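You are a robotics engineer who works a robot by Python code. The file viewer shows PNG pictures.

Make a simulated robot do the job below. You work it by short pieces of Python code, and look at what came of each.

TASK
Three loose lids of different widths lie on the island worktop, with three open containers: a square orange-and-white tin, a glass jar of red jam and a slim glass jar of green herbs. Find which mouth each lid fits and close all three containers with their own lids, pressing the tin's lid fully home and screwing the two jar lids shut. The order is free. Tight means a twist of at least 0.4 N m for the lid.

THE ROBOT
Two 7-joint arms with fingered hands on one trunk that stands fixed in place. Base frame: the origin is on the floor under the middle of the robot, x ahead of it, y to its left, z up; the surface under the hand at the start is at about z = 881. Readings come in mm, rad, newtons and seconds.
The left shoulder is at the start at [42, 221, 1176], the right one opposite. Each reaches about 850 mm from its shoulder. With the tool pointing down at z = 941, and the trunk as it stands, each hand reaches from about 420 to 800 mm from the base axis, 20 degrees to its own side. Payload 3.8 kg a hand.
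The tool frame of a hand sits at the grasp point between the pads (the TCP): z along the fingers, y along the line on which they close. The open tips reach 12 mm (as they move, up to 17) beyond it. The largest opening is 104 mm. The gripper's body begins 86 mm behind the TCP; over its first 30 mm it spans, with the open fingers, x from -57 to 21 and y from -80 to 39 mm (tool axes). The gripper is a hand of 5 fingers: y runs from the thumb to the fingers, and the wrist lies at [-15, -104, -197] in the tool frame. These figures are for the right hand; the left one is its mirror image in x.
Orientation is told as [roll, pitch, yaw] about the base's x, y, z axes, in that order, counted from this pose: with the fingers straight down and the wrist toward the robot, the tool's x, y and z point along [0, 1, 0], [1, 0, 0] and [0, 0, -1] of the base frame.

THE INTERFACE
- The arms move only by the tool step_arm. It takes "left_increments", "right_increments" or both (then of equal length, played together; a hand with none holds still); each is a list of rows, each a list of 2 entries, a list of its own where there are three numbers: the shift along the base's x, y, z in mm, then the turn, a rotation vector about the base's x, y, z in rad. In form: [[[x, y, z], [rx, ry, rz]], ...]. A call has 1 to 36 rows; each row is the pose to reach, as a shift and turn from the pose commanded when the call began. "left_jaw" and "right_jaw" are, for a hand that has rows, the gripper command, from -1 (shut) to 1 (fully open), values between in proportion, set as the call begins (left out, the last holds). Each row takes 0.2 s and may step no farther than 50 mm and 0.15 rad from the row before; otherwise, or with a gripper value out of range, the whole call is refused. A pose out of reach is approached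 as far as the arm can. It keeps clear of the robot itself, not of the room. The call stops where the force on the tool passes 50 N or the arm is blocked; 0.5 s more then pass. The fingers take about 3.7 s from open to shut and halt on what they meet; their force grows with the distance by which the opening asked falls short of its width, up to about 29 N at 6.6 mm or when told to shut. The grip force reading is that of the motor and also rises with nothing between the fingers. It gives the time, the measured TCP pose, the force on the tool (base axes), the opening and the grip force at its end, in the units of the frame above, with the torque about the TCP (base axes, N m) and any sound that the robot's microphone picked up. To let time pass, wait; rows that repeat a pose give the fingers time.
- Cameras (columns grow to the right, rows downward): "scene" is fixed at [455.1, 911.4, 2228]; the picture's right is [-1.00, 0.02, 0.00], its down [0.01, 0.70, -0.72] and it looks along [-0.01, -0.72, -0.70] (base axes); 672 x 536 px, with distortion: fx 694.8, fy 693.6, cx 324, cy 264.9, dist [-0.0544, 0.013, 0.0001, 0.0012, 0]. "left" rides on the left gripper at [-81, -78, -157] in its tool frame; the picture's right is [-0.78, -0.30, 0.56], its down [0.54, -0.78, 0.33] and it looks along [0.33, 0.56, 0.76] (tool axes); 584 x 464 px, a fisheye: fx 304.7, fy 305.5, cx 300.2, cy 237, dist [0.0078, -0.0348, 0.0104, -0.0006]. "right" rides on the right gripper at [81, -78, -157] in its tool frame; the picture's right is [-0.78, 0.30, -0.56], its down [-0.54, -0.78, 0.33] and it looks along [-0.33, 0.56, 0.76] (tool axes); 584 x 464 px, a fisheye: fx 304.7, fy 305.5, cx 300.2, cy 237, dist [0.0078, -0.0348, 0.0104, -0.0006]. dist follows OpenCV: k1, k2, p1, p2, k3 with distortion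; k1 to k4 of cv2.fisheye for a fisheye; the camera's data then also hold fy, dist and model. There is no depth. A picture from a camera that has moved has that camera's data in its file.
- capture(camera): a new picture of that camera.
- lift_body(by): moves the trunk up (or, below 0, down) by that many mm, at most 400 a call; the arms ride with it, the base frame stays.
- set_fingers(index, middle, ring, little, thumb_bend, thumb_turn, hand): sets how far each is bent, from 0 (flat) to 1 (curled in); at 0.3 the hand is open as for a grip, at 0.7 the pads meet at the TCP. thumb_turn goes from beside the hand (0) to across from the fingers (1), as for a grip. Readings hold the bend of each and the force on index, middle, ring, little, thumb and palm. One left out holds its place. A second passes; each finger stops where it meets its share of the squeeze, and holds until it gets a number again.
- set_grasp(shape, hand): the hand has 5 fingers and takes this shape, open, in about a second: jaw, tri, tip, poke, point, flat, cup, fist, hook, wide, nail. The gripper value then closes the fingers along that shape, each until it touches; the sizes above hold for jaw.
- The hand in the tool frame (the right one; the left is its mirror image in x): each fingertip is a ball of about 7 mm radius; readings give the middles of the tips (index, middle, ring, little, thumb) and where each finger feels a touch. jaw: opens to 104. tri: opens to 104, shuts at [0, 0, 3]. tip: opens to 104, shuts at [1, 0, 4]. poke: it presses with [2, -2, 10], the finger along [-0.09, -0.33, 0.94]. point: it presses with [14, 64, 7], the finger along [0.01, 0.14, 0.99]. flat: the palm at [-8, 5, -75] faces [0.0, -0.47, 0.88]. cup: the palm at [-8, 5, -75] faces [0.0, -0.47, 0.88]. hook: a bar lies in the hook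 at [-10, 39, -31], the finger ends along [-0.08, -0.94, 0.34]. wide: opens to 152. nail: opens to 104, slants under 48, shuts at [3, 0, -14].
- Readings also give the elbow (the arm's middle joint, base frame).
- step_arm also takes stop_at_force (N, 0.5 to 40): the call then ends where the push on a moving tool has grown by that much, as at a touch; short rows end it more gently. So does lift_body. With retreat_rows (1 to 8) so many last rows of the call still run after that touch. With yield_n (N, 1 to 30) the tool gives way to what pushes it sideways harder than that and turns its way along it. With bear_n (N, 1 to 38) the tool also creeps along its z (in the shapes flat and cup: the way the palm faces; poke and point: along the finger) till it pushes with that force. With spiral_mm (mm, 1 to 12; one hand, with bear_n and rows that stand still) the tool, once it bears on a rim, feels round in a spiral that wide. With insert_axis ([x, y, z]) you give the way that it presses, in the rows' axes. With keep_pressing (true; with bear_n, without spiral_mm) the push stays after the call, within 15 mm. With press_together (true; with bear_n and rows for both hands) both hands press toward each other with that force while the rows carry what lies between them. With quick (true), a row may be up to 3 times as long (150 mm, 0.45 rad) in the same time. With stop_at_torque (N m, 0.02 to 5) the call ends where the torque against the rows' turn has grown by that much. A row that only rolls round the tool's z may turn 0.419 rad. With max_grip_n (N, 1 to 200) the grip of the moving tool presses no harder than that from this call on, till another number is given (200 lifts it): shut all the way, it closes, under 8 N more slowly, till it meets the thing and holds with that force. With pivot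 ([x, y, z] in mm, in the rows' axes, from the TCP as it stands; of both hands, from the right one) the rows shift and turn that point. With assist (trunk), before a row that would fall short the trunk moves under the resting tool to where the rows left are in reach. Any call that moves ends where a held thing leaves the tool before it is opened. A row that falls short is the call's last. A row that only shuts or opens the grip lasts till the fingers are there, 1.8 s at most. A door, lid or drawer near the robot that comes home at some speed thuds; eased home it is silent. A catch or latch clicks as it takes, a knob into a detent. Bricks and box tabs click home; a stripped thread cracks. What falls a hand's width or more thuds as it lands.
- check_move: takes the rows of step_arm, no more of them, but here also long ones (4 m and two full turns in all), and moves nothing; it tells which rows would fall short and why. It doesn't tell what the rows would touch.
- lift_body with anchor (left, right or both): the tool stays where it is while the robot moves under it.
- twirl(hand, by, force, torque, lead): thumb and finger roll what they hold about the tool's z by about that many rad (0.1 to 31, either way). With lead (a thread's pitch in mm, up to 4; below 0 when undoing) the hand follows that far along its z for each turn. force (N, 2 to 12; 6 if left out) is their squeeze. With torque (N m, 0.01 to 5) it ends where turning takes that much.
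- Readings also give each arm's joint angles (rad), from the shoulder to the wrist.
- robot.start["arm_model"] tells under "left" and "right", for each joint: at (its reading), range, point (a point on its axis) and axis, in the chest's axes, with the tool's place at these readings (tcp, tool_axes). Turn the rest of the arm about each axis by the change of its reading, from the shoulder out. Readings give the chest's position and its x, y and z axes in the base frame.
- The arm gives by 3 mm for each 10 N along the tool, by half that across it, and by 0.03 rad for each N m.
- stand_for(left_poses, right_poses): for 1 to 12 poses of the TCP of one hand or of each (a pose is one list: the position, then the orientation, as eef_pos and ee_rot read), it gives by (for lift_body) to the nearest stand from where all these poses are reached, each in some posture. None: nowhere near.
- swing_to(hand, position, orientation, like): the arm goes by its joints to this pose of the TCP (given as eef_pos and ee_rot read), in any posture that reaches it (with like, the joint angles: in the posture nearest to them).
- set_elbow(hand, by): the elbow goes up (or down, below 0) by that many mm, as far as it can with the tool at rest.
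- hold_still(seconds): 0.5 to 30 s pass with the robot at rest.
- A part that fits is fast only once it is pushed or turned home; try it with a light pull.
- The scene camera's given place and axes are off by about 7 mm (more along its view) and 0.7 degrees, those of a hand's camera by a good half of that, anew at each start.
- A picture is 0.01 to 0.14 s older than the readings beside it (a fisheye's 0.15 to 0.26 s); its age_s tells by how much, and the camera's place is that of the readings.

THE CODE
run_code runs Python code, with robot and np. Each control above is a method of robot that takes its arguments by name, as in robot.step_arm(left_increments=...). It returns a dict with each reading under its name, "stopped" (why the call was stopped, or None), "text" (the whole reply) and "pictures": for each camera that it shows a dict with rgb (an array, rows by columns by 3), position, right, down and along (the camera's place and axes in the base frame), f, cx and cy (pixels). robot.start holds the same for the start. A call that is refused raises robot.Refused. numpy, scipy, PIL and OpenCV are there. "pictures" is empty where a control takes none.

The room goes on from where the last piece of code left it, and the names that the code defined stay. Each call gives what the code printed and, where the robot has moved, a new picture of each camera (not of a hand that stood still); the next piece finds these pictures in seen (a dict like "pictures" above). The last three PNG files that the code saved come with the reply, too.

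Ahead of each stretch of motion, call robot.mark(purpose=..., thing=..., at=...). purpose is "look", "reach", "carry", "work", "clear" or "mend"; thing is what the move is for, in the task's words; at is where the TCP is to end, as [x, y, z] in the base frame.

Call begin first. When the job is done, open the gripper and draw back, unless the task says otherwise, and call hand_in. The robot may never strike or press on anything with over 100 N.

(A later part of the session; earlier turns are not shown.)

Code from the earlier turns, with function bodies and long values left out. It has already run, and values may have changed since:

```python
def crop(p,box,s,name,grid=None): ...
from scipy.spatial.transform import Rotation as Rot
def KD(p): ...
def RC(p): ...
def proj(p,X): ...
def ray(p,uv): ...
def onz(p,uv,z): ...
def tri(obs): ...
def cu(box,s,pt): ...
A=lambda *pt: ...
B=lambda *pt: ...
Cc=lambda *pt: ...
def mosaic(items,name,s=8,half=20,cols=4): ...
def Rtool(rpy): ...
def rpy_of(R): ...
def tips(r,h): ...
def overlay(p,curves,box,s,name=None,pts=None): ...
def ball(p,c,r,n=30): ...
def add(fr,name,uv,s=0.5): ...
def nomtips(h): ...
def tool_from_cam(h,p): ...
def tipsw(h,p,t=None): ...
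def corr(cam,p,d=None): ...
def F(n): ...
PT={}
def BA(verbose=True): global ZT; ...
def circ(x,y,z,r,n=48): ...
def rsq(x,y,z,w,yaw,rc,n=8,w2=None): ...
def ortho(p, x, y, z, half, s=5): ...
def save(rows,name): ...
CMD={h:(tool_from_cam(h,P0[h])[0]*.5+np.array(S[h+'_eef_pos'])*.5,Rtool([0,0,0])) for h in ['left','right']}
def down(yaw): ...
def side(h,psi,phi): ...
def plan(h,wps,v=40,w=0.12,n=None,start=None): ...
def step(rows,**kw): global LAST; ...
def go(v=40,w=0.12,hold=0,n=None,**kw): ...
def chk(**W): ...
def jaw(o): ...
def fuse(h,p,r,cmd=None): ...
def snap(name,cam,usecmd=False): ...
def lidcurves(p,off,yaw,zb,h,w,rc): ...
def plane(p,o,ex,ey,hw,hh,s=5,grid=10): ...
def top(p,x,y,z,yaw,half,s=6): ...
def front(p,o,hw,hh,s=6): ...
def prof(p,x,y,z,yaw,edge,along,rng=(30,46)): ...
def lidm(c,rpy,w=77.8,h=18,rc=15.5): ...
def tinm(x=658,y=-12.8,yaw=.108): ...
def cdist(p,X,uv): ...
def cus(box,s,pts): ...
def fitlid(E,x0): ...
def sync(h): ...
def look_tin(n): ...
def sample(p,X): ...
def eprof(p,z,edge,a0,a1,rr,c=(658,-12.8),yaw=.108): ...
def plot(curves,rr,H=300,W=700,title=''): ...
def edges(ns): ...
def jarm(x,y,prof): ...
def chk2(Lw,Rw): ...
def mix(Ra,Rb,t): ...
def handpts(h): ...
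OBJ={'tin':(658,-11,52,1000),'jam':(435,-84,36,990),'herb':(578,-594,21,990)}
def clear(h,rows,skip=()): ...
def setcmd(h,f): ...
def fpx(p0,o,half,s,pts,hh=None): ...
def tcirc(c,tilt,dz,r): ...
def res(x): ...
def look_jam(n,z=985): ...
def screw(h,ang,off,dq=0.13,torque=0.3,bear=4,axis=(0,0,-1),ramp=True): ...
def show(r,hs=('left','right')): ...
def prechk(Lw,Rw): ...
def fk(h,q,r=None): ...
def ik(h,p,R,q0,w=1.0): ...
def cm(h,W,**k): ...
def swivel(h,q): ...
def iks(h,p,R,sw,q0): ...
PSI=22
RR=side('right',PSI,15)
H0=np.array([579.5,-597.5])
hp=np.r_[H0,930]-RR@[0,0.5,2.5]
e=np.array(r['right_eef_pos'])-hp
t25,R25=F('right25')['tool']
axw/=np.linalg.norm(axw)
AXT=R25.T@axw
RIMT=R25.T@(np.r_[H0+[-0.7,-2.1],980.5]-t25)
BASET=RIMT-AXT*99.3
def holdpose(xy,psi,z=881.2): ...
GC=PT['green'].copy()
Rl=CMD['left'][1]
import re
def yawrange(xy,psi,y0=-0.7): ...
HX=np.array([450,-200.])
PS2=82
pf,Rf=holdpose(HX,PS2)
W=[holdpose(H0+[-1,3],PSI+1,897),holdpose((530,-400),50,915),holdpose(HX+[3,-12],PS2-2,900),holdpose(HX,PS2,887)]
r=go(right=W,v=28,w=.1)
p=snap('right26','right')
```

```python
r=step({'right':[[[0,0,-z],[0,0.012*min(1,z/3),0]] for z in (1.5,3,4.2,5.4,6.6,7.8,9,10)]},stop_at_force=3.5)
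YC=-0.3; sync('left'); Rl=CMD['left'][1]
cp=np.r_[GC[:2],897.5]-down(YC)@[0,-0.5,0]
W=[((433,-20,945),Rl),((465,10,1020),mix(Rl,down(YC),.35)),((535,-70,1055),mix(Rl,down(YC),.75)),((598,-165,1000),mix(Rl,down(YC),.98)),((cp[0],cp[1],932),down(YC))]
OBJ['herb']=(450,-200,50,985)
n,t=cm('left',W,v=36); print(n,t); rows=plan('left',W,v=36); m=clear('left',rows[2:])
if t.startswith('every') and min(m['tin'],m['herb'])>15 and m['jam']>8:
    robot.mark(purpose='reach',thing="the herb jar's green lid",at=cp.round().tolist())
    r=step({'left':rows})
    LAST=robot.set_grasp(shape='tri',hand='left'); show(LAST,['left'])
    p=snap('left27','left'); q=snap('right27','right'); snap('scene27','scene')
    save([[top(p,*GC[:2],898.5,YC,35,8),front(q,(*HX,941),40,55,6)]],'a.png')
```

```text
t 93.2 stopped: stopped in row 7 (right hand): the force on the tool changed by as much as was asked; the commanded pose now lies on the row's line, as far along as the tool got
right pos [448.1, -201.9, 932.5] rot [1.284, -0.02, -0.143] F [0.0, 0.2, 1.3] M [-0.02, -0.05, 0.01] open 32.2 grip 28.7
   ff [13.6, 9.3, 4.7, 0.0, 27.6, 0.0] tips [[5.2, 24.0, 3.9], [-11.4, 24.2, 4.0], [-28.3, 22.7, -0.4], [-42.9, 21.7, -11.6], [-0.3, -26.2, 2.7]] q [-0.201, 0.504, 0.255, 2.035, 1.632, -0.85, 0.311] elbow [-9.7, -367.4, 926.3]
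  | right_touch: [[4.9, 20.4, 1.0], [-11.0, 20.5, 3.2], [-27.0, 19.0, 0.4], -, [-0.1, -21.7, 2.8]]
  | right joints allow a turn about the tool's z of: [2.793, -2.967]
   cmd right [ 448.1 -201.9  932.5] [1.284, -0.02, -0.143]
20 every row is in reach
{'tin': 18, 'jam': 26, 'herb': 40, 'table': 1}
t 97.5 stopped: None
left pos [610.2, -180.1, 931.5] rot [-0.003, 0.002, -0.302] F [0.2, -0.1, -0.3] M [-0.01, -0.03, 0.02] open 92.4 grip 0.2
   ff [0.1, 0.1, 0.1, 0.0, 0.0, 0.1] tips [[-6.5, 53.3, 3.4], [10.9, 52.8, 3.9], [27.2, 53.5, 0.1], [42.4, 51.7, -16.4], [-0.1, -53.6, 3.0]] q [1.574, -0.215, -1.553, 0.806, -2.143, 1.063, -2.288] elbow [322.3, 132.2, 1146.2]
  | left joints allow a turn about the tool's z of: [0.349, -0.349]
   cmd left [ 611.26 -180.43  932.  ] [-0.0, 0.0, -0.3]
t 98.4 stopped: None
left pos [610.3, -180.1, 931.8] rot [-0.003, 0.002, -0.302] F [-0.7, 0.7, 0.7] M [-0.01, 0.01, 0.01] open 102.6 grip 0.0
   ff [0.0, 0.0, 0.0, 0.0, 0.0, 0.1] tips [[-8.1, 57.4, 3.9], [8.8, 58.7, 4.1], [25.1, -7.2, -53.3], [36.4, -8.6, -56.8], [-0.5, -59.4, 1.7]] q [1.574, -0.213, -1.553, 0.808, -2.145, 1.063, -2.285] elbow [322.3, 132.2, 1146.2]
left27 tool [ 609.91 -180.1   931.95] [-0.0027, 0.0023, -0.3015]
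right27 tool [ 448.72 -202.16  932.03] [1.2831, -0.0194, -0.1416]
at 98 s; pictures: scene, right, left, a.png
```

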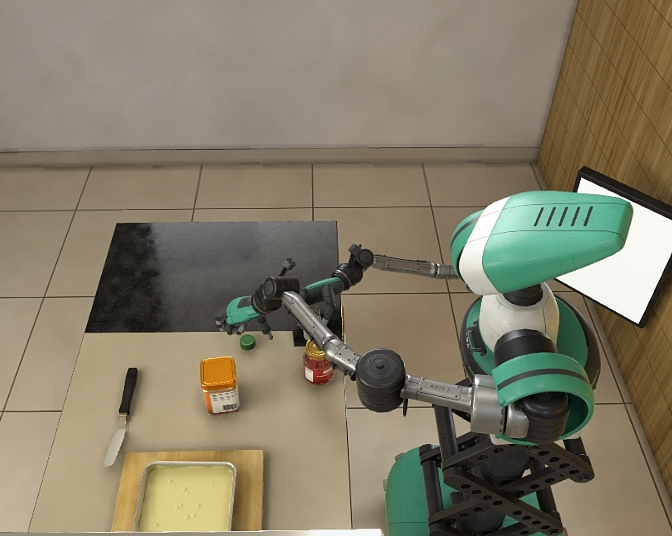

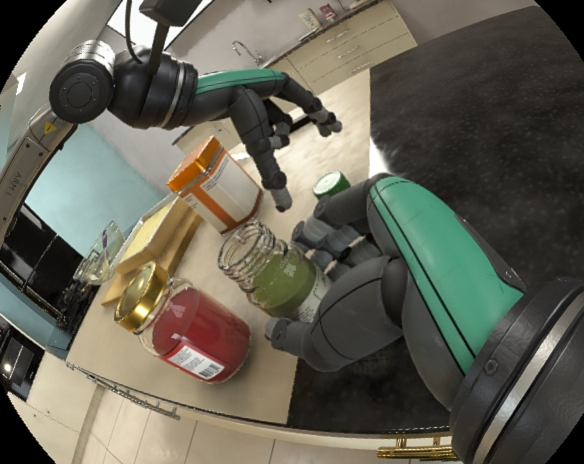

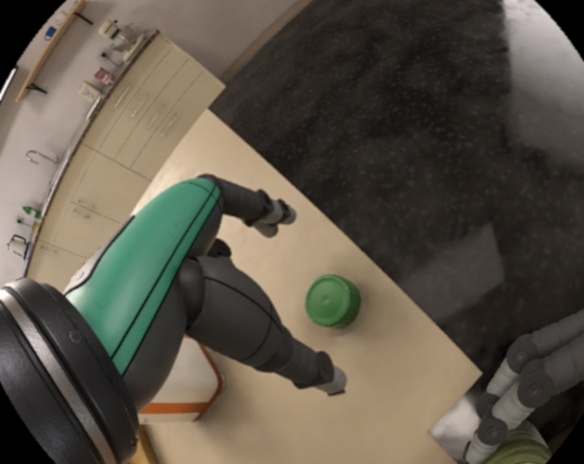

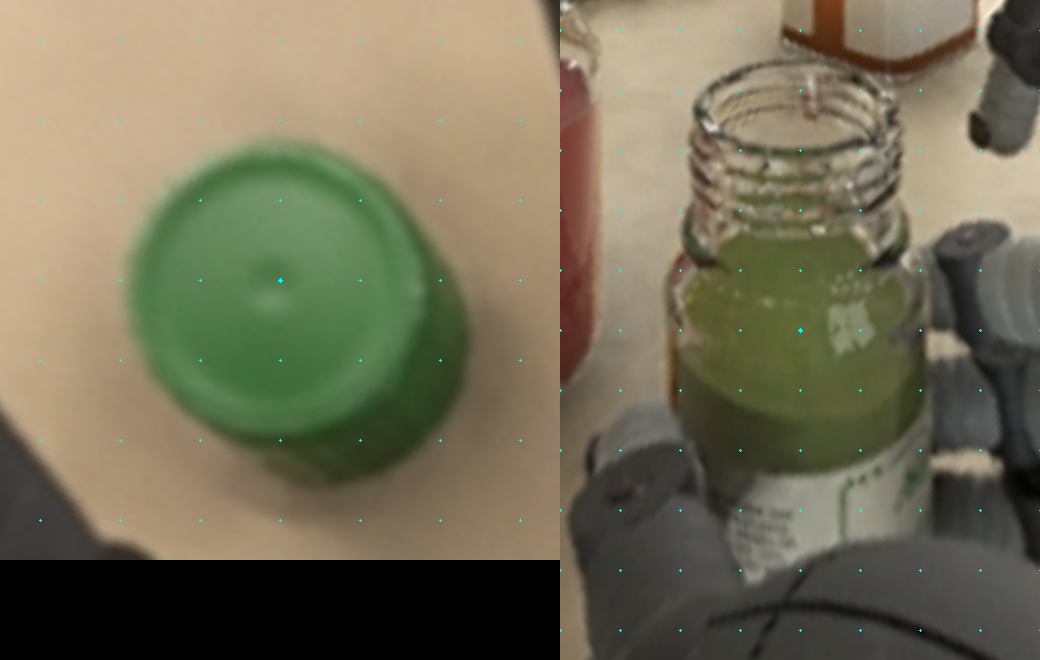

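```python
setcmd('left','left27')
gc=np.r_[GC[:2],894.3]+down(YC)@[0.6,-1.0,0]
cp=gc-down(YC)@[0,-1.0,0]
r=go(left=[(cp+[0,0,14],down(YC)),(cp,down(YC))],n=8,left_jaw=jaw(54),stop_at_force=5,max_grip_n=200)
print(gc,tips(r,'left'))
if not r['stopped']:
    r=step({'left':[[[0,0,0],[0,0,0]]]},left_jaw=-1)
p=snap('left28','left'); q=snap('right28','right'); snap('scene28','scene')
t,Rt=p['tool']
save([[plane(p,t+Rt@[0,0,-4.3],-Rt[:,0],Rt[:,1],35,35,8),front(q,(*gc[:2],900),45,35,8)]],'a.png')
```

```text
t 100.4 stopped: None
left pos [611.8, -178.9, 894.7] rot [-0.003, 0.002, -0.302] F [-0.1, 0.0, 0.2] M [0.01, 0.0, 0.01] open 53.0 grip 0.0
   ff [0.0, 0.0, 0.0, 0.1, 0.1, 0.0] tips [[-9.9, 34.4, 4.1], [8.6, 34.2, 4.0], [25.1, -7.0, -56.3], [36.3, -8.2, -62.4], [0.9, -35.1, 3.5]] q [1.517, -0.232, -1.592, 0.757, -2.169, 0.998, -2.279] elbow [310.4, 122.6, 1131.2]
  | left joints allow a turn about the tool's z of: [0.349, -0.349]
   cmd left [ 610.96 -179.71  894.3 ] [0.0, 0.0, -0.3]
[ 610.01 -179.41  894.3 ] [[ 641.69 -198.59  890.56]
 [ 647.   -180.87  890.61]
 [ 612.74 -152.73  950.94]
 [ 614.94 -141.66  957.01]
 [ 578.55 -167.61  891.27]]
t 102.2 stopped: None
left pos [611.9, -179.1, 894.6] rot [-0.003, 0.002, -0.302] F [0.1, -0.4, -0.4] M [-0.02, 0.0, 0.0] open 27.0 grip 29.0
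   ff [13.7, 14.9, 0.0, 0.1, 27.7, 0.0] tips [[-8.9, 21.6, 4.4], [8.3, 19.6, 4.5], [25.4, -7.2, -60.4], [36.4, -7.0, -66.6], [0.6, -23.9, 3.0]] q [1.517, -0.234, -1.592, 0.756, -2.169, 0.997, -2.279] elbow [310.4, 122.6, 1131.2]
  | left_mean force: [-0.14, -0.08, 0.12]
  | left_touch: [[-9.2, 18.5, 3.5], [7.1, 17.4, 3.9], -, -, [-1.1, -20.0, 2.7]]
  | left joints allow a turn about the tool's z of: [0.349, -0.349]
   cmd left [ 610.96 -179.71  894.3 ] [0.0, 0.0, -0.3]
left28 tool [ 612.24 -179.11  895.47] [-0.0021, 0.0027, -0.3027]
right28 tool [ 448.63 -202.29  932.29] [1.2829, -0.0198, -0.1417]
at 102 s; pictures: scene, left, a.png
```

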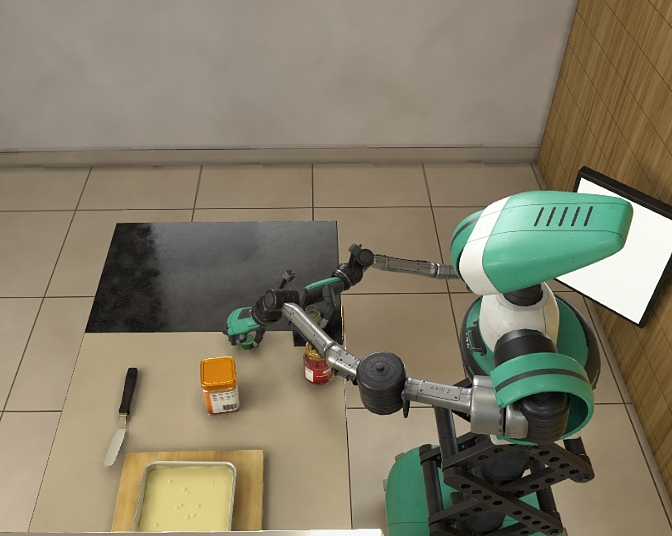

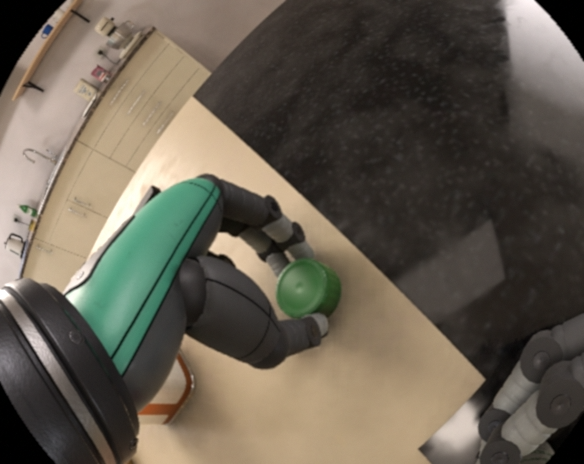

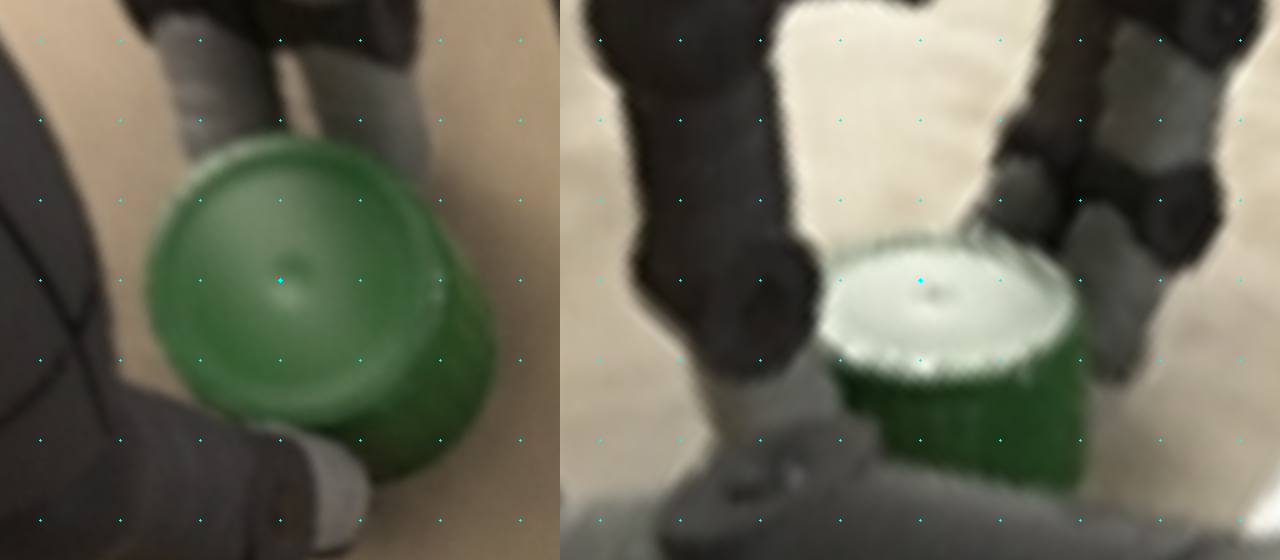

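```python
OFFC=np.array([-1.5,-0.3,0]); YH=0.5
HM=np.array([449.3,-200.3])
tp=np.r_[HM,1005]-down(YH)@OFFC
W=[((cp[0]-3,cp[1],940),down(YC)),((555,-186,1018),down(0.0)),((475,-197,1028),down(YH-.08)),(tp,down(YH))]
n,t=cm('left',W,v=30); print(n,t); rows=plan('left',W,v=30); m=clear('left',rows)
if t.startswith('every'):
    robot.mark(purpose='carry',thing="the herb jar's green lid",at=[round(tp[0]),round(tp[1]),985])
    r=step({'left':rows})
    p=snap('left29','left'); q=snap('right29','right'); snap('scene29','scene')
    t,Rt=p['tool']
    save([[front(q,(*HM,985),35,35,10),top(p,*HM,t[2]+3.2,0,35,10)],[top(p,*HM,t[2]-13.8,0,35,10),top(p,*HM,980.5,0,35,10)]],'a.png')
    print(p['position'],q['position'])
```

```text
12 every row is in reach
{'tin': 65, 'jam': 14, 'herb': 8, 'table': 11}
t 105.1 stopped: None
left pos [449.7, -199.1, 1005.3] rot [0.001, 0.002, 0.5] F [0.0, 0.6, -0.7] M [0.01, -0.01, 0.0] open 26.7 grip 28.6
   ff [13.7, 14.8, 0.1, 0.1, 27.6, 0.0] tips [[-8.9, 21.6, 4.4], [8.3, 19.6, 4.5], [24.6, -3.8, -65.1], [37.4, -5.5, -71.1], [0.6, -23.9, 3.0]] q [1.772, -0.358, -1.573, 1.161, -2.075, 1.836, -1.204] elbow [303.5, 91.1, 1198.3]
  | left_touch: [[-7.7, 18.0, 3.9], [7.6, 17.0, 3.9], -, -, [-1.4, -19.4, 2.2]]
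  | left joints allow a turn about the tool's z of: [1.745, 0.0]
   cmd left [ 448.84 -198.84 1005.  ] [0.0, 0.0, 0.5]
left29 tool [ 449.41 -198.59 1004.82] [0.0007, 0.0028, 0.5012]
right29 tool [ 448.49 -202.18  932.33] [1.283, -0.0195, -0.1417]
[ 418.59 -304.86 1159.54] [ 351.59 -317.46 1048.85]
at 105 s; pictures: scene, left, a.png
```

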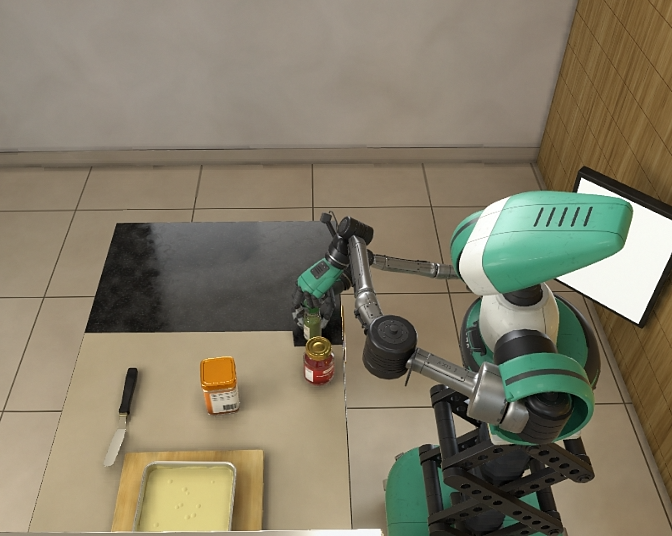

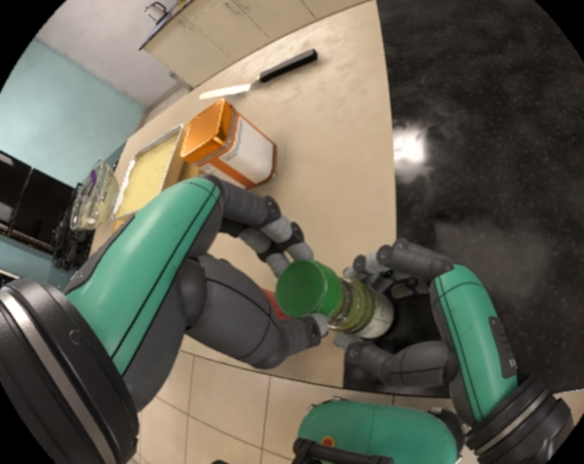

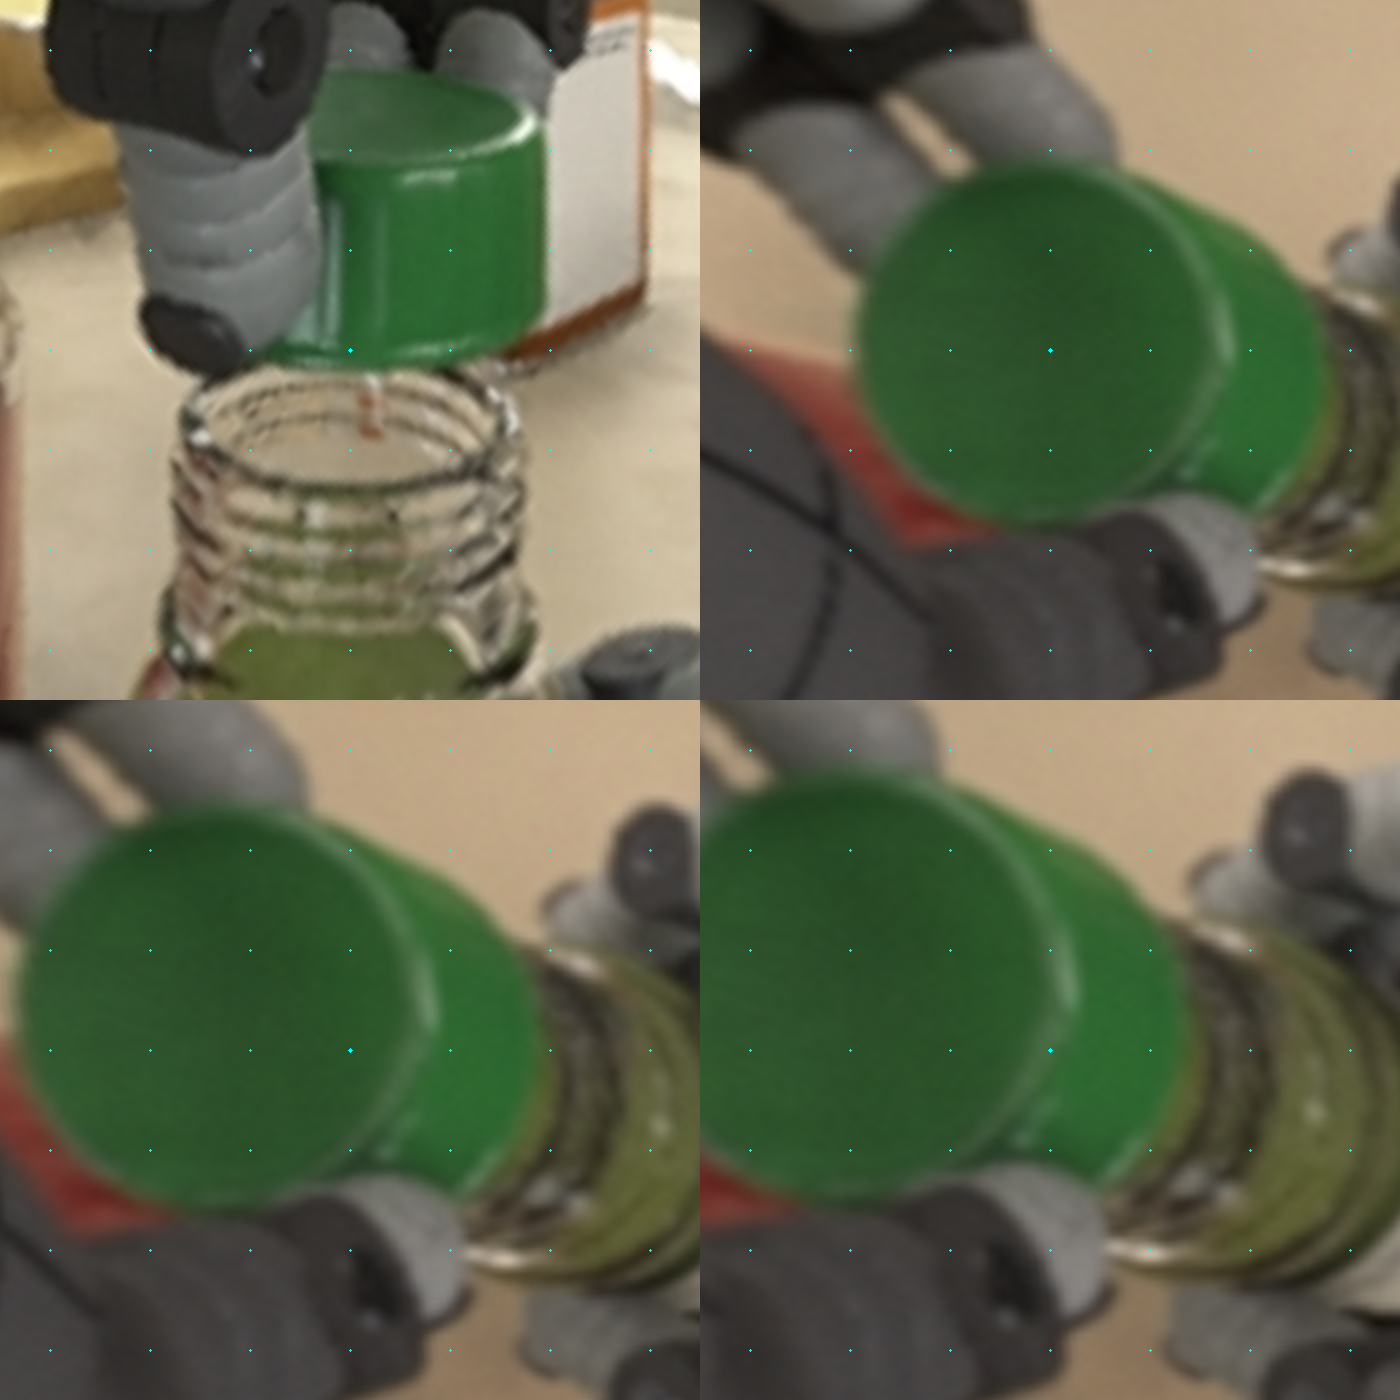

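```python
p=F('left29');q=F('right29')
save([[top(p,*HM,z,0,32,7) for z in (961,948,885)],[front(p,(*HM,950),32,65,5),front(F('scene29'),(*HM,960),32,65,5),front(F('left26'),(*HM,965),32,65,5),front(F('right24'),(*H0,940),32,65,5)]],'a.png')
mosaic([(p,proj(p,PT[n])[0]) for n in ['n3','f1']]+[(F('left28'),proj(F('left28'),PT[n])[0]) for n in ['n1','n2']]+[(q,proj(q,PT[n])[0]) for n in ['n3','f1']],'b.png',s=7,half=20,cols=3)
```

```text
at 105 s; pictures: a.png, b.png
```

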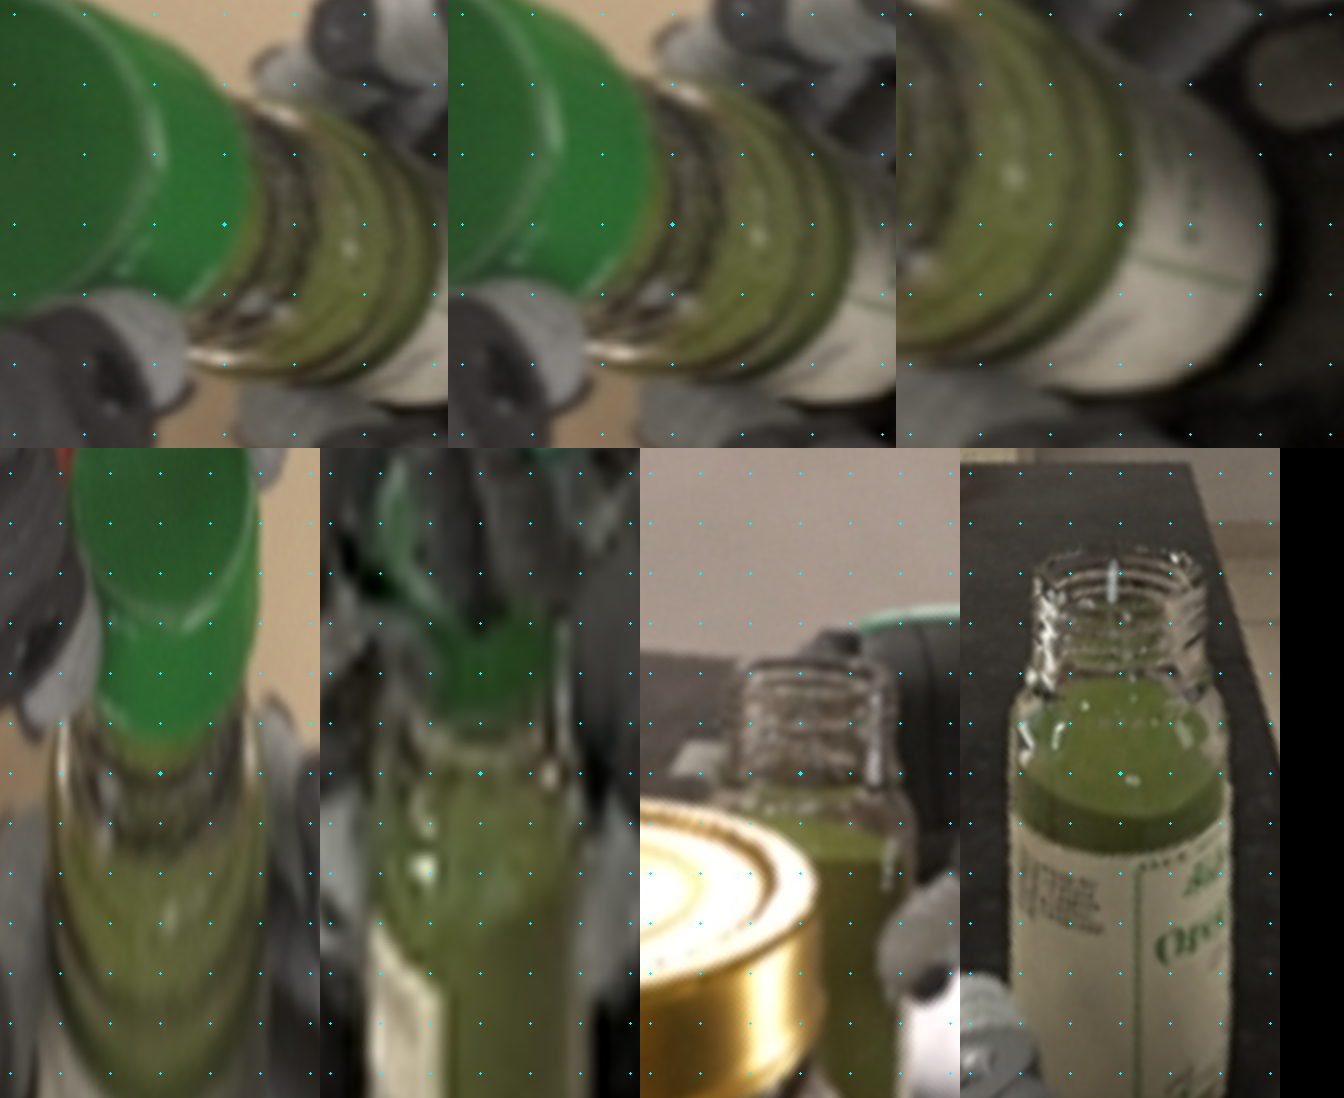

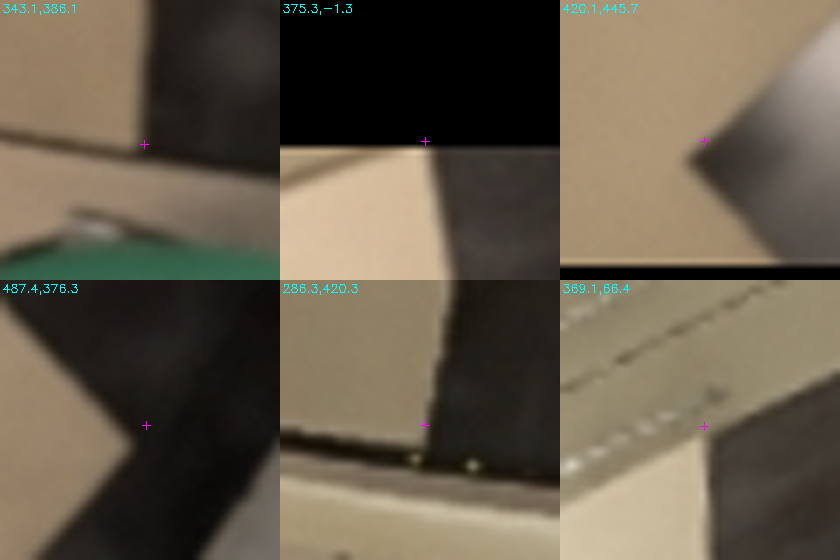

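```python
rows=[[[-0.9*min(1,k/2),0.2*min(1,k/2),-z],[0,0,0]] for k,z in enumerate([3,6,8.5,10.5,12.5,14.5,16.5,18.5,20.5,22.5,24.5,26.5],1)]
r=step({'left':rows},stop_at_force=3)
def look_herb(n,z=975):
    p=snap('left%d'%n,'left'); q=snap('right%d'%n,'right'); snap('scene%d'%n,'scene')
    t,Rt=p['tool']
    save([[front(q,(*HM,z-10),35,45,8),plane(p,t+Rt@[0,0,-3.2],-Rt[:,0],Rt[:,1],40,40,8)]],'a.png')
look_herb(30)
```

```text
t 108.0 stopped: stopped in row 12 (left hand): the force on the tool changed by as much as was asked; the commanded pose now lies on the row's line, as far along as the tool got
left pos [447.8, -199.2, 983.6] rot [0.001, 0.002, 0.5] F [-1.1, 0.0, -1.2] M [0.03, -0.07, 0.02] open 26.5 grip 29.4
   ff [14.4, 14.7, 0.1, 0.0, 28.4, 0.0] tips [[-8.9, 21.6, 4.4], [8.3, 19.6, 4.5], [25.8, -3.8, -65.0], [37.4, -5.5, -71.1], [-1.3, -24.3, 2.9]] q [1.74, -0.36, -1.609, 1.164, -2.087, 1.81, -1.182] elbow [305.3, 89.3, 1190.3]
  | left_touch: [[-8.8, 17.7, 4.1], [7.0, 15.7, 4.0], -, -, [-1.8, -20.1, 2.6]]
  | left joints allow a turn about the tool's z of: [1.745, 0.0]
   cmd left [ 447.8 -199.2  983.6] [0.001, 0.002, 0.5]
left30 tool [ 448.25 -199.77  983.19] [0.0006, 0.0025, 0.4995]
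right30 tool [ 448.63 -202.14  932.32] [1.2828, -0.0181, -0.1412]
at 108 s; pictures: scene, left, a.png
```

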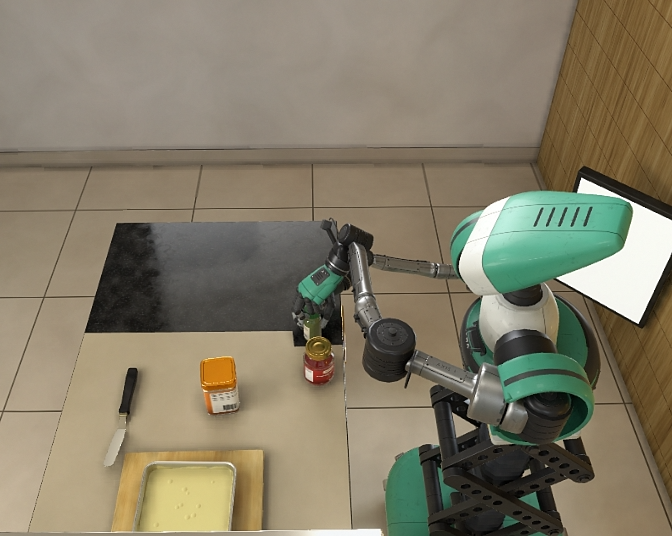

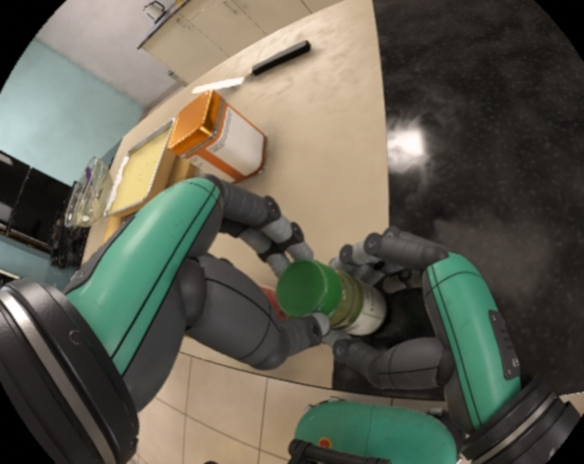

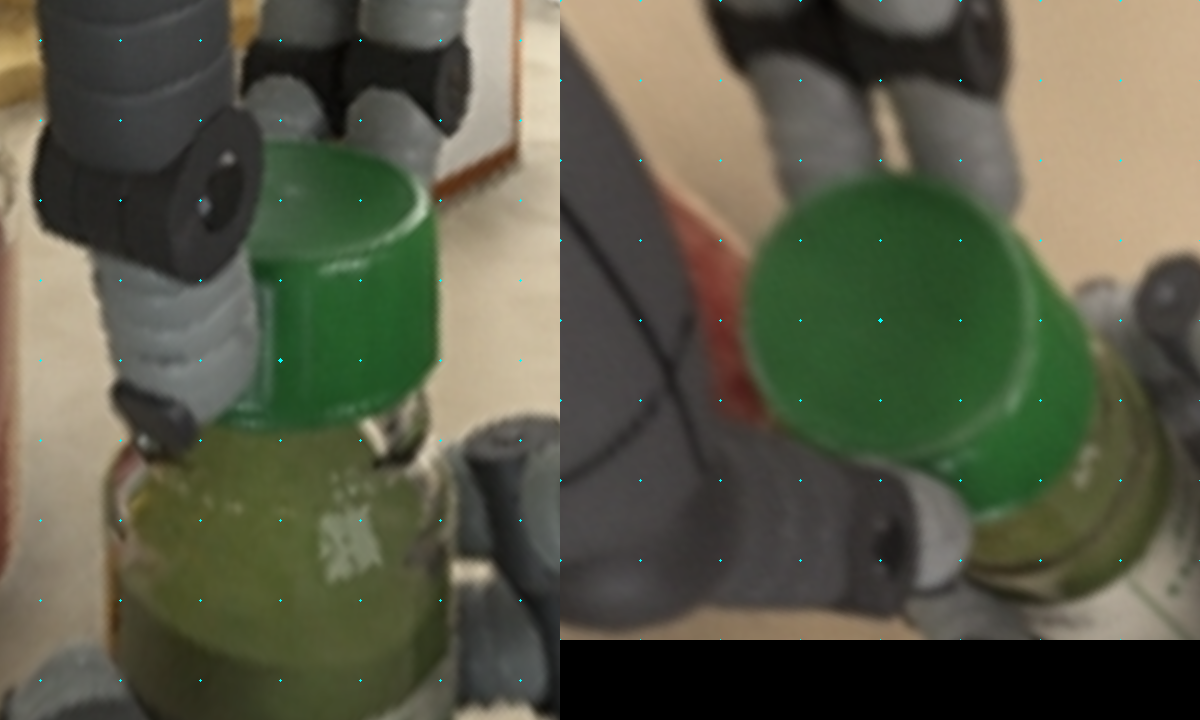

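```python
print(robot.check_move(left_increments=[[[0,0,0],[0,0,-a]] for a in np.arange(.2,2.21,.1).tolist()])['text'].split('\n')[0])
robot.mark(purpose='work',thing="the herb jar's green lid",at=[449,-200,979])
OFFC=np.array([-1.6,0.0,0])
r=screw('left',1.72,OFFC,dq=0.14,torque=0.25)
look_herb(31)
```

```text
left hand would fall short: row 18, 19, 20, 21 (row 18: joint 7 at its end (1 is at the shoulder); short by 1.0 mm and 0.14 rad; another posture of the arm reaches the last pose; with assist the robot looks for a place from which the rows are in reach)
t 111.3 stopped: None
left pos [450.3, -199.3, 982.8] rot [0.002, -0.007, -1.215] F [0.2, -2.3, 3.6] M [-0.07, -0.03, 0.07] open 24.8 grip 29.0
   ff [12.7, 16.4, 0.1, 0.0, 27.5, 0.0] tips [[-10.8, 21.6, 4.3], [8.7, 19.5, 3.8], [25.8, -3.8, -65.0], [37.4, -5.5, -71.1], [0.0, -24.1, 3.0]] q [1.663, 0.099, -1.541, 1.475, -1.712, 0.953, -2.944] elbow [334.5, 221.3, 1168.7]
  | left_touch: [[-7.8, 17.7, 3.8], [7.4, 17.2, 4.1], -, -, [-0.5, -19.6, 2.2]]
  | left joints allow a turn about the tool's z of: [0.0, -1.745]
   cmd left [ 450.3 -199.3  982.8] [0.002, -0.007, -1.215]
right F [0.4, 1.8, -0.6] M [-0.04, 0.02, -0.07] [14.0, 9.1, 5.0, 0.0, 27.9, 0.0] [448.2, -201.4, 932.6] [1.281, -0.018, -0.143]
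left31 tool [ 450.82 -198.77  982.11] [0.0012, -0.0067, -1.2146]
right31 tool [ 448.98 -201.3   932.83] [1.2808, -0.0191, -0.143]
at 111 s; pictures: scene, left, a.png
```

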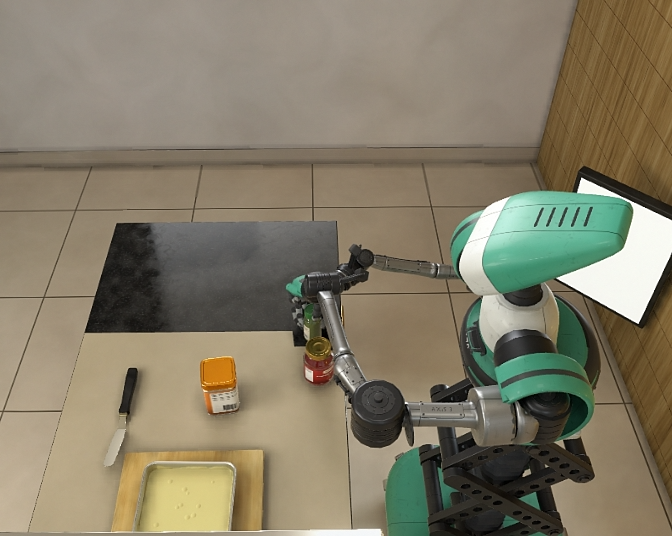

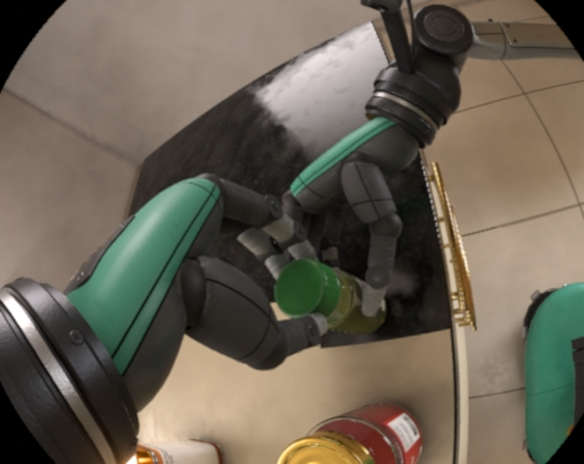

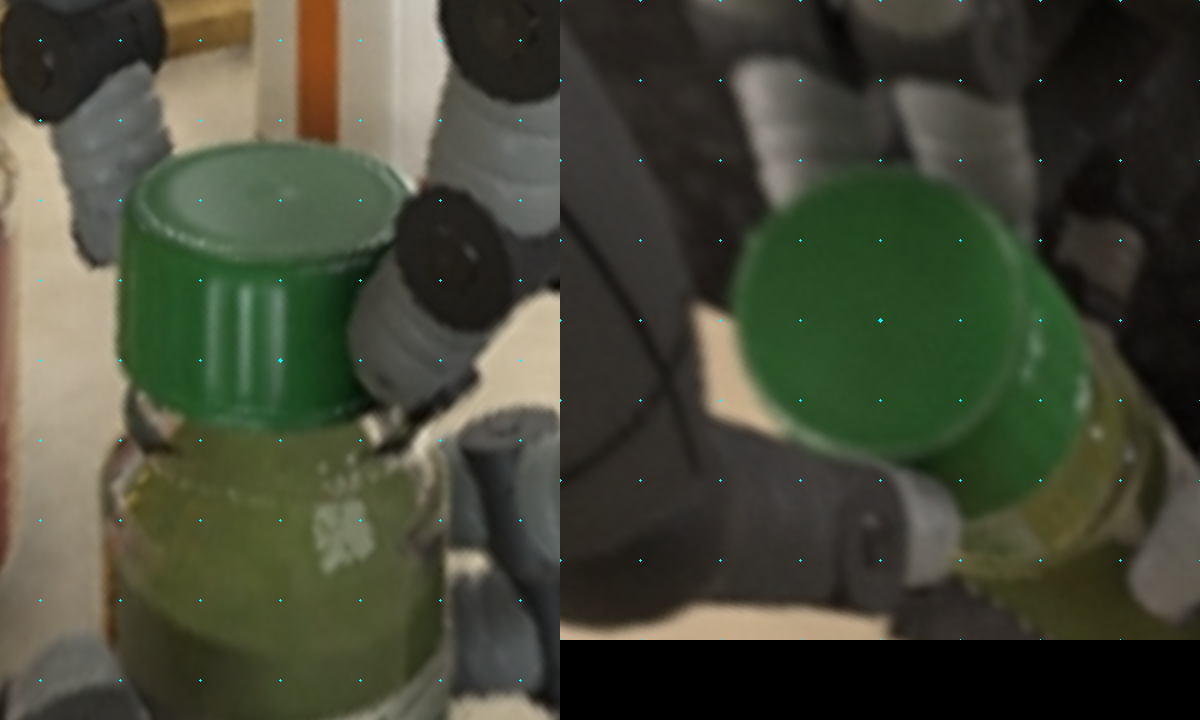

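```python
OFFC=np.array([-1.7,-0.7,0])
def regrip(yaw=0.5,xy=(448.3,-199.7),z=None):
    z=LAST['left_eef_pos'][2]-0.3 if z is None else z
    r=step({'left':[[[0,0,0],[0,0,0]]]},left_jaw=jaw(47))
    if max(r['left_finger forces'])>1: print('still touching'); return False
    d=np.r_[xy,z]-r['left_eef_pos']; a=yaw-r['left_ee_rot'][2]
    n=max(1,int(np.ceil((a-.26)/.26)))
    rows=[[(d*.5).tolist(),[0,0,float(b)]] for b in np.linspace(.13,a-.13,n+1)]+[[d.tolist(),[0,0,a]]]
    r=step({'left':rows})
    if r['stopped'] or max(r['left_finger forces'])>1.5: return False
    r=step({'left':[[[0,0,0],[0,0,0]]]},left_jaw=-1); sync('left')
    return not r['stopped']
if regrip():
    look_herb(32)
    if np.linalg.norm(LAST['left_force'][:2])<5 and LAST['left_finger forces'][4]>15:
        r=screw('left',1.72,OFFC,dq=0.14,torque=0.25)
        look_herb(33)
```

```text
t 113.6 stopped: None
left pos [450.7, -199.8, 982.6] rot [0.0, -0.007, -1.215] F [0.7, -0.2, 0.3] M [0.04, 0.01, -0.03] open 47.6 grip 0.0
   ff [0.0, 0.0, 0.0, 0.0, 0.0, 0.0] tips [[-10.0, 31.1, 4.5], [8.8, 31.5, 4.1], [24.9, -7.7, -56.7], [36.0, -7.4, -63.8], [0.3, -31.6, 2.9]] q [1.662, 0.098, -1.541, 1.473, -1.712, 0.953, -2.944] elbow [335.9, 220.3, 1170.6]
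  | left_mean force: [0.06, -0.59, 0.33]
  | left joints allow a turn about the tool's z of: [0.0, -1.745]
   cmd left [ 450.3 -199.3  982.8] [0.002, -0.007, -1.215]
t 115.7 stopped: None
left pos [449.2, -200.5, 979.5] rot [0.004, -0.003, 0.498] F [0.2, -0.6, 0.1] M [0.01, -0.01, -0.04] open 47.6 grip 0.1
   ff [0.0, 0.0, 0.0, 0.0, 0.0, 0.1] tips [[-10.0, 31.1, 4.5], [9.0, 29.6, 3.8], [25.3, -6.6, -55.9], [36.6, -8.1, -61.9], [0.3, -31.6, 2.9]] q [1.716, -0.363, -1.606, 1.162, -2.114, 1.813, -1.187] elbow [304.7, 90.0, 1185.9]
  | left joints allow a turn about the tool's z of: [1.745, 0.0]
   cmd left [ 447.9 -199.2  982.7] [0.002, -0.007, 0.5]
t 117.3 stopped: None
left pos [449.3, -200.4, 980.0] rot [-0.002, 0.0, 0.496] F [-0.1, -0.2, -0.1] M [0.0, 0.01, 0.0] open 29.4 grip 22.8
   ff [10.8, 8.9, 0.1, 0.0, 19.8, 0.1] tips [[-9.1, 22.4, 4.2], [9.1, 19.9, 3.3], [25.3, -7.2, -61.2], [36.4, -7.8, -65.9], [0.0, -23.1, 2.2]] q [1.716, -0.36, -1.604, 1.168, -2.114, 1.81, -1.187] elbow [304.8, 90.8, 1184.6]
  | left_mean force: [0.19, -0.01, 0.22]
  | left_touch: [[-7.7, 17.3, 4.5], [7.1, 15.6, 3.6], -, -, [-0.6, -19.9, 3.0]]
  | left joints allow a turn about the tool's z of: [1.745, 0.0]
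   cmd left [ 447.9 -199.2  982.7] [0.002, -0.007, 0.5]
left32 tool [ 448.9  -199.6   979.98] [-0.0011, 0.0008, 0.4957]
right32 tool [ 449.47 -202.3   932.87] [1.2828, -0.0186, -0.1428]
t 120.6 stopped: None
left pos [451.1, -201.1, 979.2] rot [0.002, -0.002, -1.224] F [2.5, -0.9, 2.0] M [-0.01, -0.02, 0.05] open 26.5 grip 29.0
   ff [16.4, 15.3, 0.0, 0.0, 28.0, 0.1] tips [[-10.1, 21.9, 4.4], [8.1, 20.2, 2.6], [24.8, -4.1, -65.8], [37.1, -5.9, -69.7], [-2.1, -24.3, 3.5]] q [1.649, 0.093, -1.539, 1.463, -1.714, 0.956, -2.962] elbow [336.9, 218.9, 1170.7]
  | left_touch: [[-6.7, 18.7, 4.4], [6.2, 15.3, 5.4], -, -, [-1.2, -19.8, 3.5]]
  | left joints allow a turn about the tool's z of: [0.0, -1.745]
   cmd left [ 451.1 -201.1  979.2] [0.002, -0.002, -1.224]
right F [-3.1, 1.1, 0.2] M [-0.03, -0.05, -0.01] [12.4, 8.8, 4.9, 0.1, 29.0, 0.0] [447.7, -202.0, 932.8] [1.283, -0.02, -0.143]
left33 tool [ 450.72 -200.82  978.95] [0.0024, -0.0008, -1.2246]
right33 tool [ 448.99 -201.45  932.95] [1.2828, -0.0213, -0.1429]
at 121 s; pictures: scene, a.png
```

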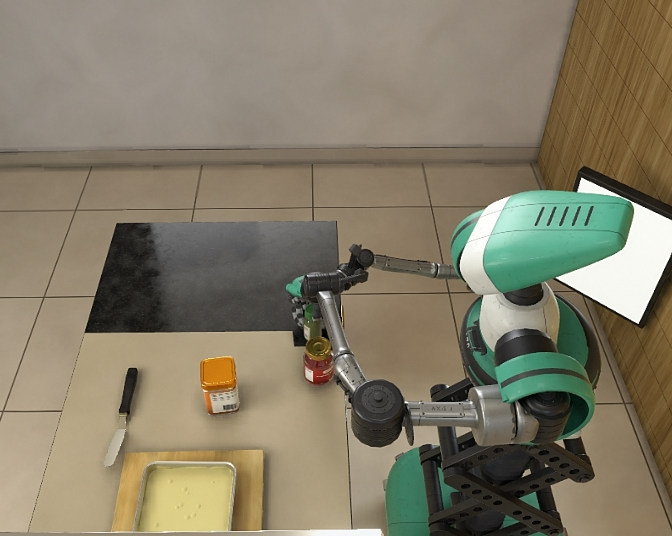

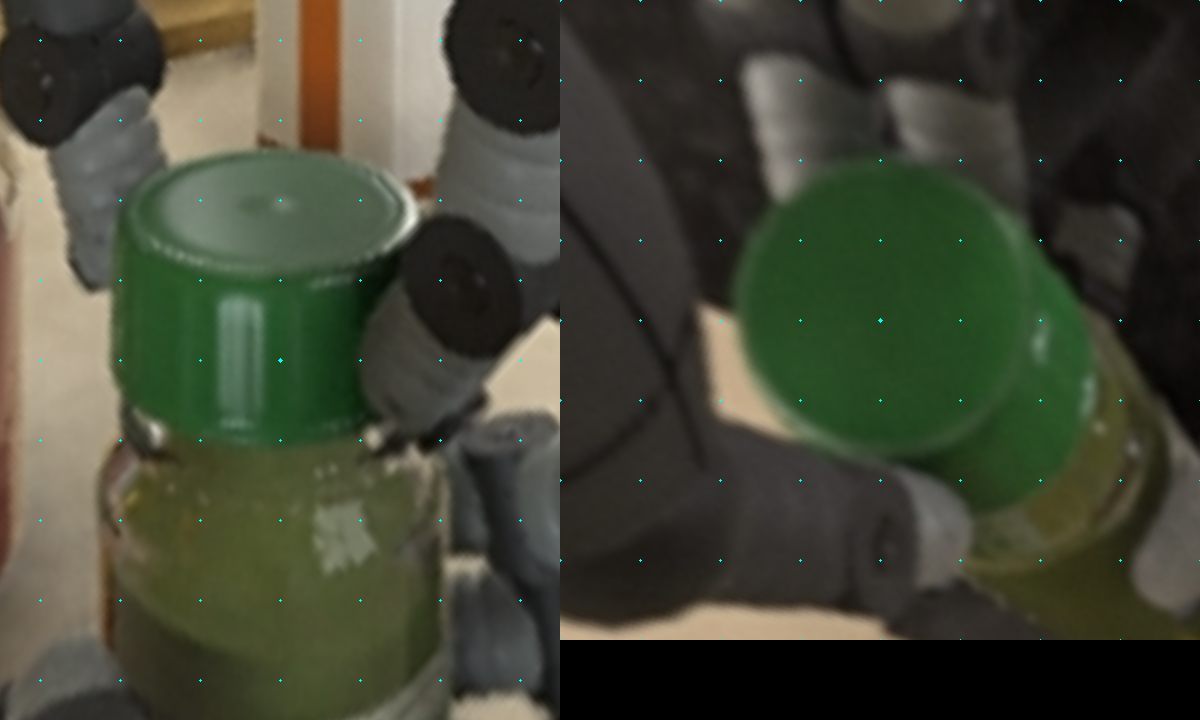

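```python
OFFC=np.array([-2.3,-0.7,0])
if regrip(xy=(448.0,-199.3),z=LAST['left_eef_pos'][2]+2.0):
    look_herb(34)
    if np.linalg.norm(LAST['left_force'][:2])<5 and LAST['left_finger forces'][4]>15:
        r=screw('left',1.72,OFFC,dq=0.14,torque=0.25)
        look_herb(35)
```

```text
t 122.2 stopped: None
left pos [450.0, -200.5, 975.8] rot [0.002, -0.002, -1.224] F [-0.1, 0.9, 0.2] M [0.0, 0.0, 0.02] open 46.9 grip 0.0
   ff [0.1, 0.0, 0.1, 0.0, 0.0, 0.0] tips [[-9.0, 31.8, 4.4], [7.7, 31.4, 3.8], [25.6, -6.8, -56.2], [36.9, -7.4, -63.7], [-0.5, -32.0, 3.1]] q [1.648, 0.093, -1.543, 1.466, -1.717, 0.953, -2.958] elbow [337.5, 220.8, 1170.9]
  | left_mean force: [1.26, -0.18, 1.13]
  | left joints allow a turn about the tool's z of: [0.0, -1.745]
   cmd left [ 451.1 -201.1  979.2] [0.002, -0.002, -1.224]
t 124.3 stopped: None
left pos [447.6, -198.9, 982.7] rot [0.001, -0.001, 0.501] F [-0.5, -0.3, -0.4] M [-0.01, 0.0, 0.01] open 46.9 grip 0.1
   ff [0.0, 0.0, 0.0, 0.0, 0.0, 0.1] tips [[-9.0, 31.8, 4.4], [7.7, 31.4, 3.8], [25.6, -6.8, -56.2], [35.4, -7.9, -62.6], [-0.5, -32.0, 3.1]] q [1.768, -0.367, -1.637, 1.161, -2.046, 1.791, -1.169] elbow [301.6, 89.6, 1195.9]
  | left joints allow a turn about the tool's z of: [1.745, 0.0]
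   cmd left [ 449.1 -199.9  984.6] [0.002, -0.002, 0.5]
t 125.9 stopped: None
left pos [447.3, -199.3, 982.3] rot [0.003, -0.001, 0.5] F [1.1, 0.2, -0.2] M [0.0, 0.03, 0.01] open 29.1 grip 23.3
   ff [11.2, 8.9, 0.0, 0.0, 19.2, 0.0] tips [[-9.7, 22.1, 4.0], [9.8, 20.2, 3.0], [25.3, -6.9, -61.3], [36.0, -6.6, -66.8], [-1.0, -25.4, 3.3]] q [1.768, -0.367, -1.637, 1.162, -2.046, 1.791, -1.171] elbow [304.3, 89.5, 1193.2]
  | left_mean force: [0.63, -0.17, 0.19]
  | left_touch: [[-7.9, 17.9, 4.2], [6.3, 15.2, 2.7], -, -, [0.5, -20.2, 3.6]]
  | left joints allow a turn about the tool's z of: [1.745, 0.0]
   cmd left [ 449.1 -199.9  984.6] [0.002, -0.002, 0.5]
left34 tool [ 447.4  -199.43  982.35] [0.0029, 0.0004, 0.4985]
right34 tool [ 449.34 -201.87  932.94] [1.2829, -0.0209, -0.143]
t 129.3 stopped: stopped in row 13 (left hand): the torque grew by the amount asked; the commanded pose is now the measured one
left pos [451.1, -200.0, 981.1] rot [0.012, 0.001, -0.908] F [0.1, -0.7, 0.6] M [0.03, -0.02, 0.27] open 26.7 grip 29.3
   ff [17.2, 13.9, 0.0, 0.0, 25.5, 0.0] tips [[-9.3, 22.9, 3.9], [10.3, 18.9, 3.0], [24.3, -4.2, -64.8], [37.5, -6.4, -69.4], [-3.0, -22.7, 3.0]] q [1.744, 0.073, -1.62, 1.545, -1.906, 1.002, -2.459] elbow [336.7, 212.9, 1192.5]
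  | left_touch: [[-7.5, 18.5, 4.4], [6.7, 16.5, 6.1], -, -, [-3.4, -19.1, 2.5]]
  | left joints allow a turn about the tool's z of: [0.175, -1.396]
   cmd left [ 451.1 -200.   981.1] [0.012, 0.001, -0.908]
right F [0.2, -0.5, -1.0] M [-0.07, -0.05, -0.29] [12.8, 10.2, 4.1, 0.0, 28.4, 0.1] [450.9, -204.3, 933.0] [1.282, -0.025, -0.158]
left35 tool [ 451.73 -200.31  981.11] [0.0111, 0.0019, -0.9077]
right35 tool [ 449.71 -203.64  933.07] [1.282, -0.0245, -0.1579]
at 129 s; pictures: scene, left, a.png
```

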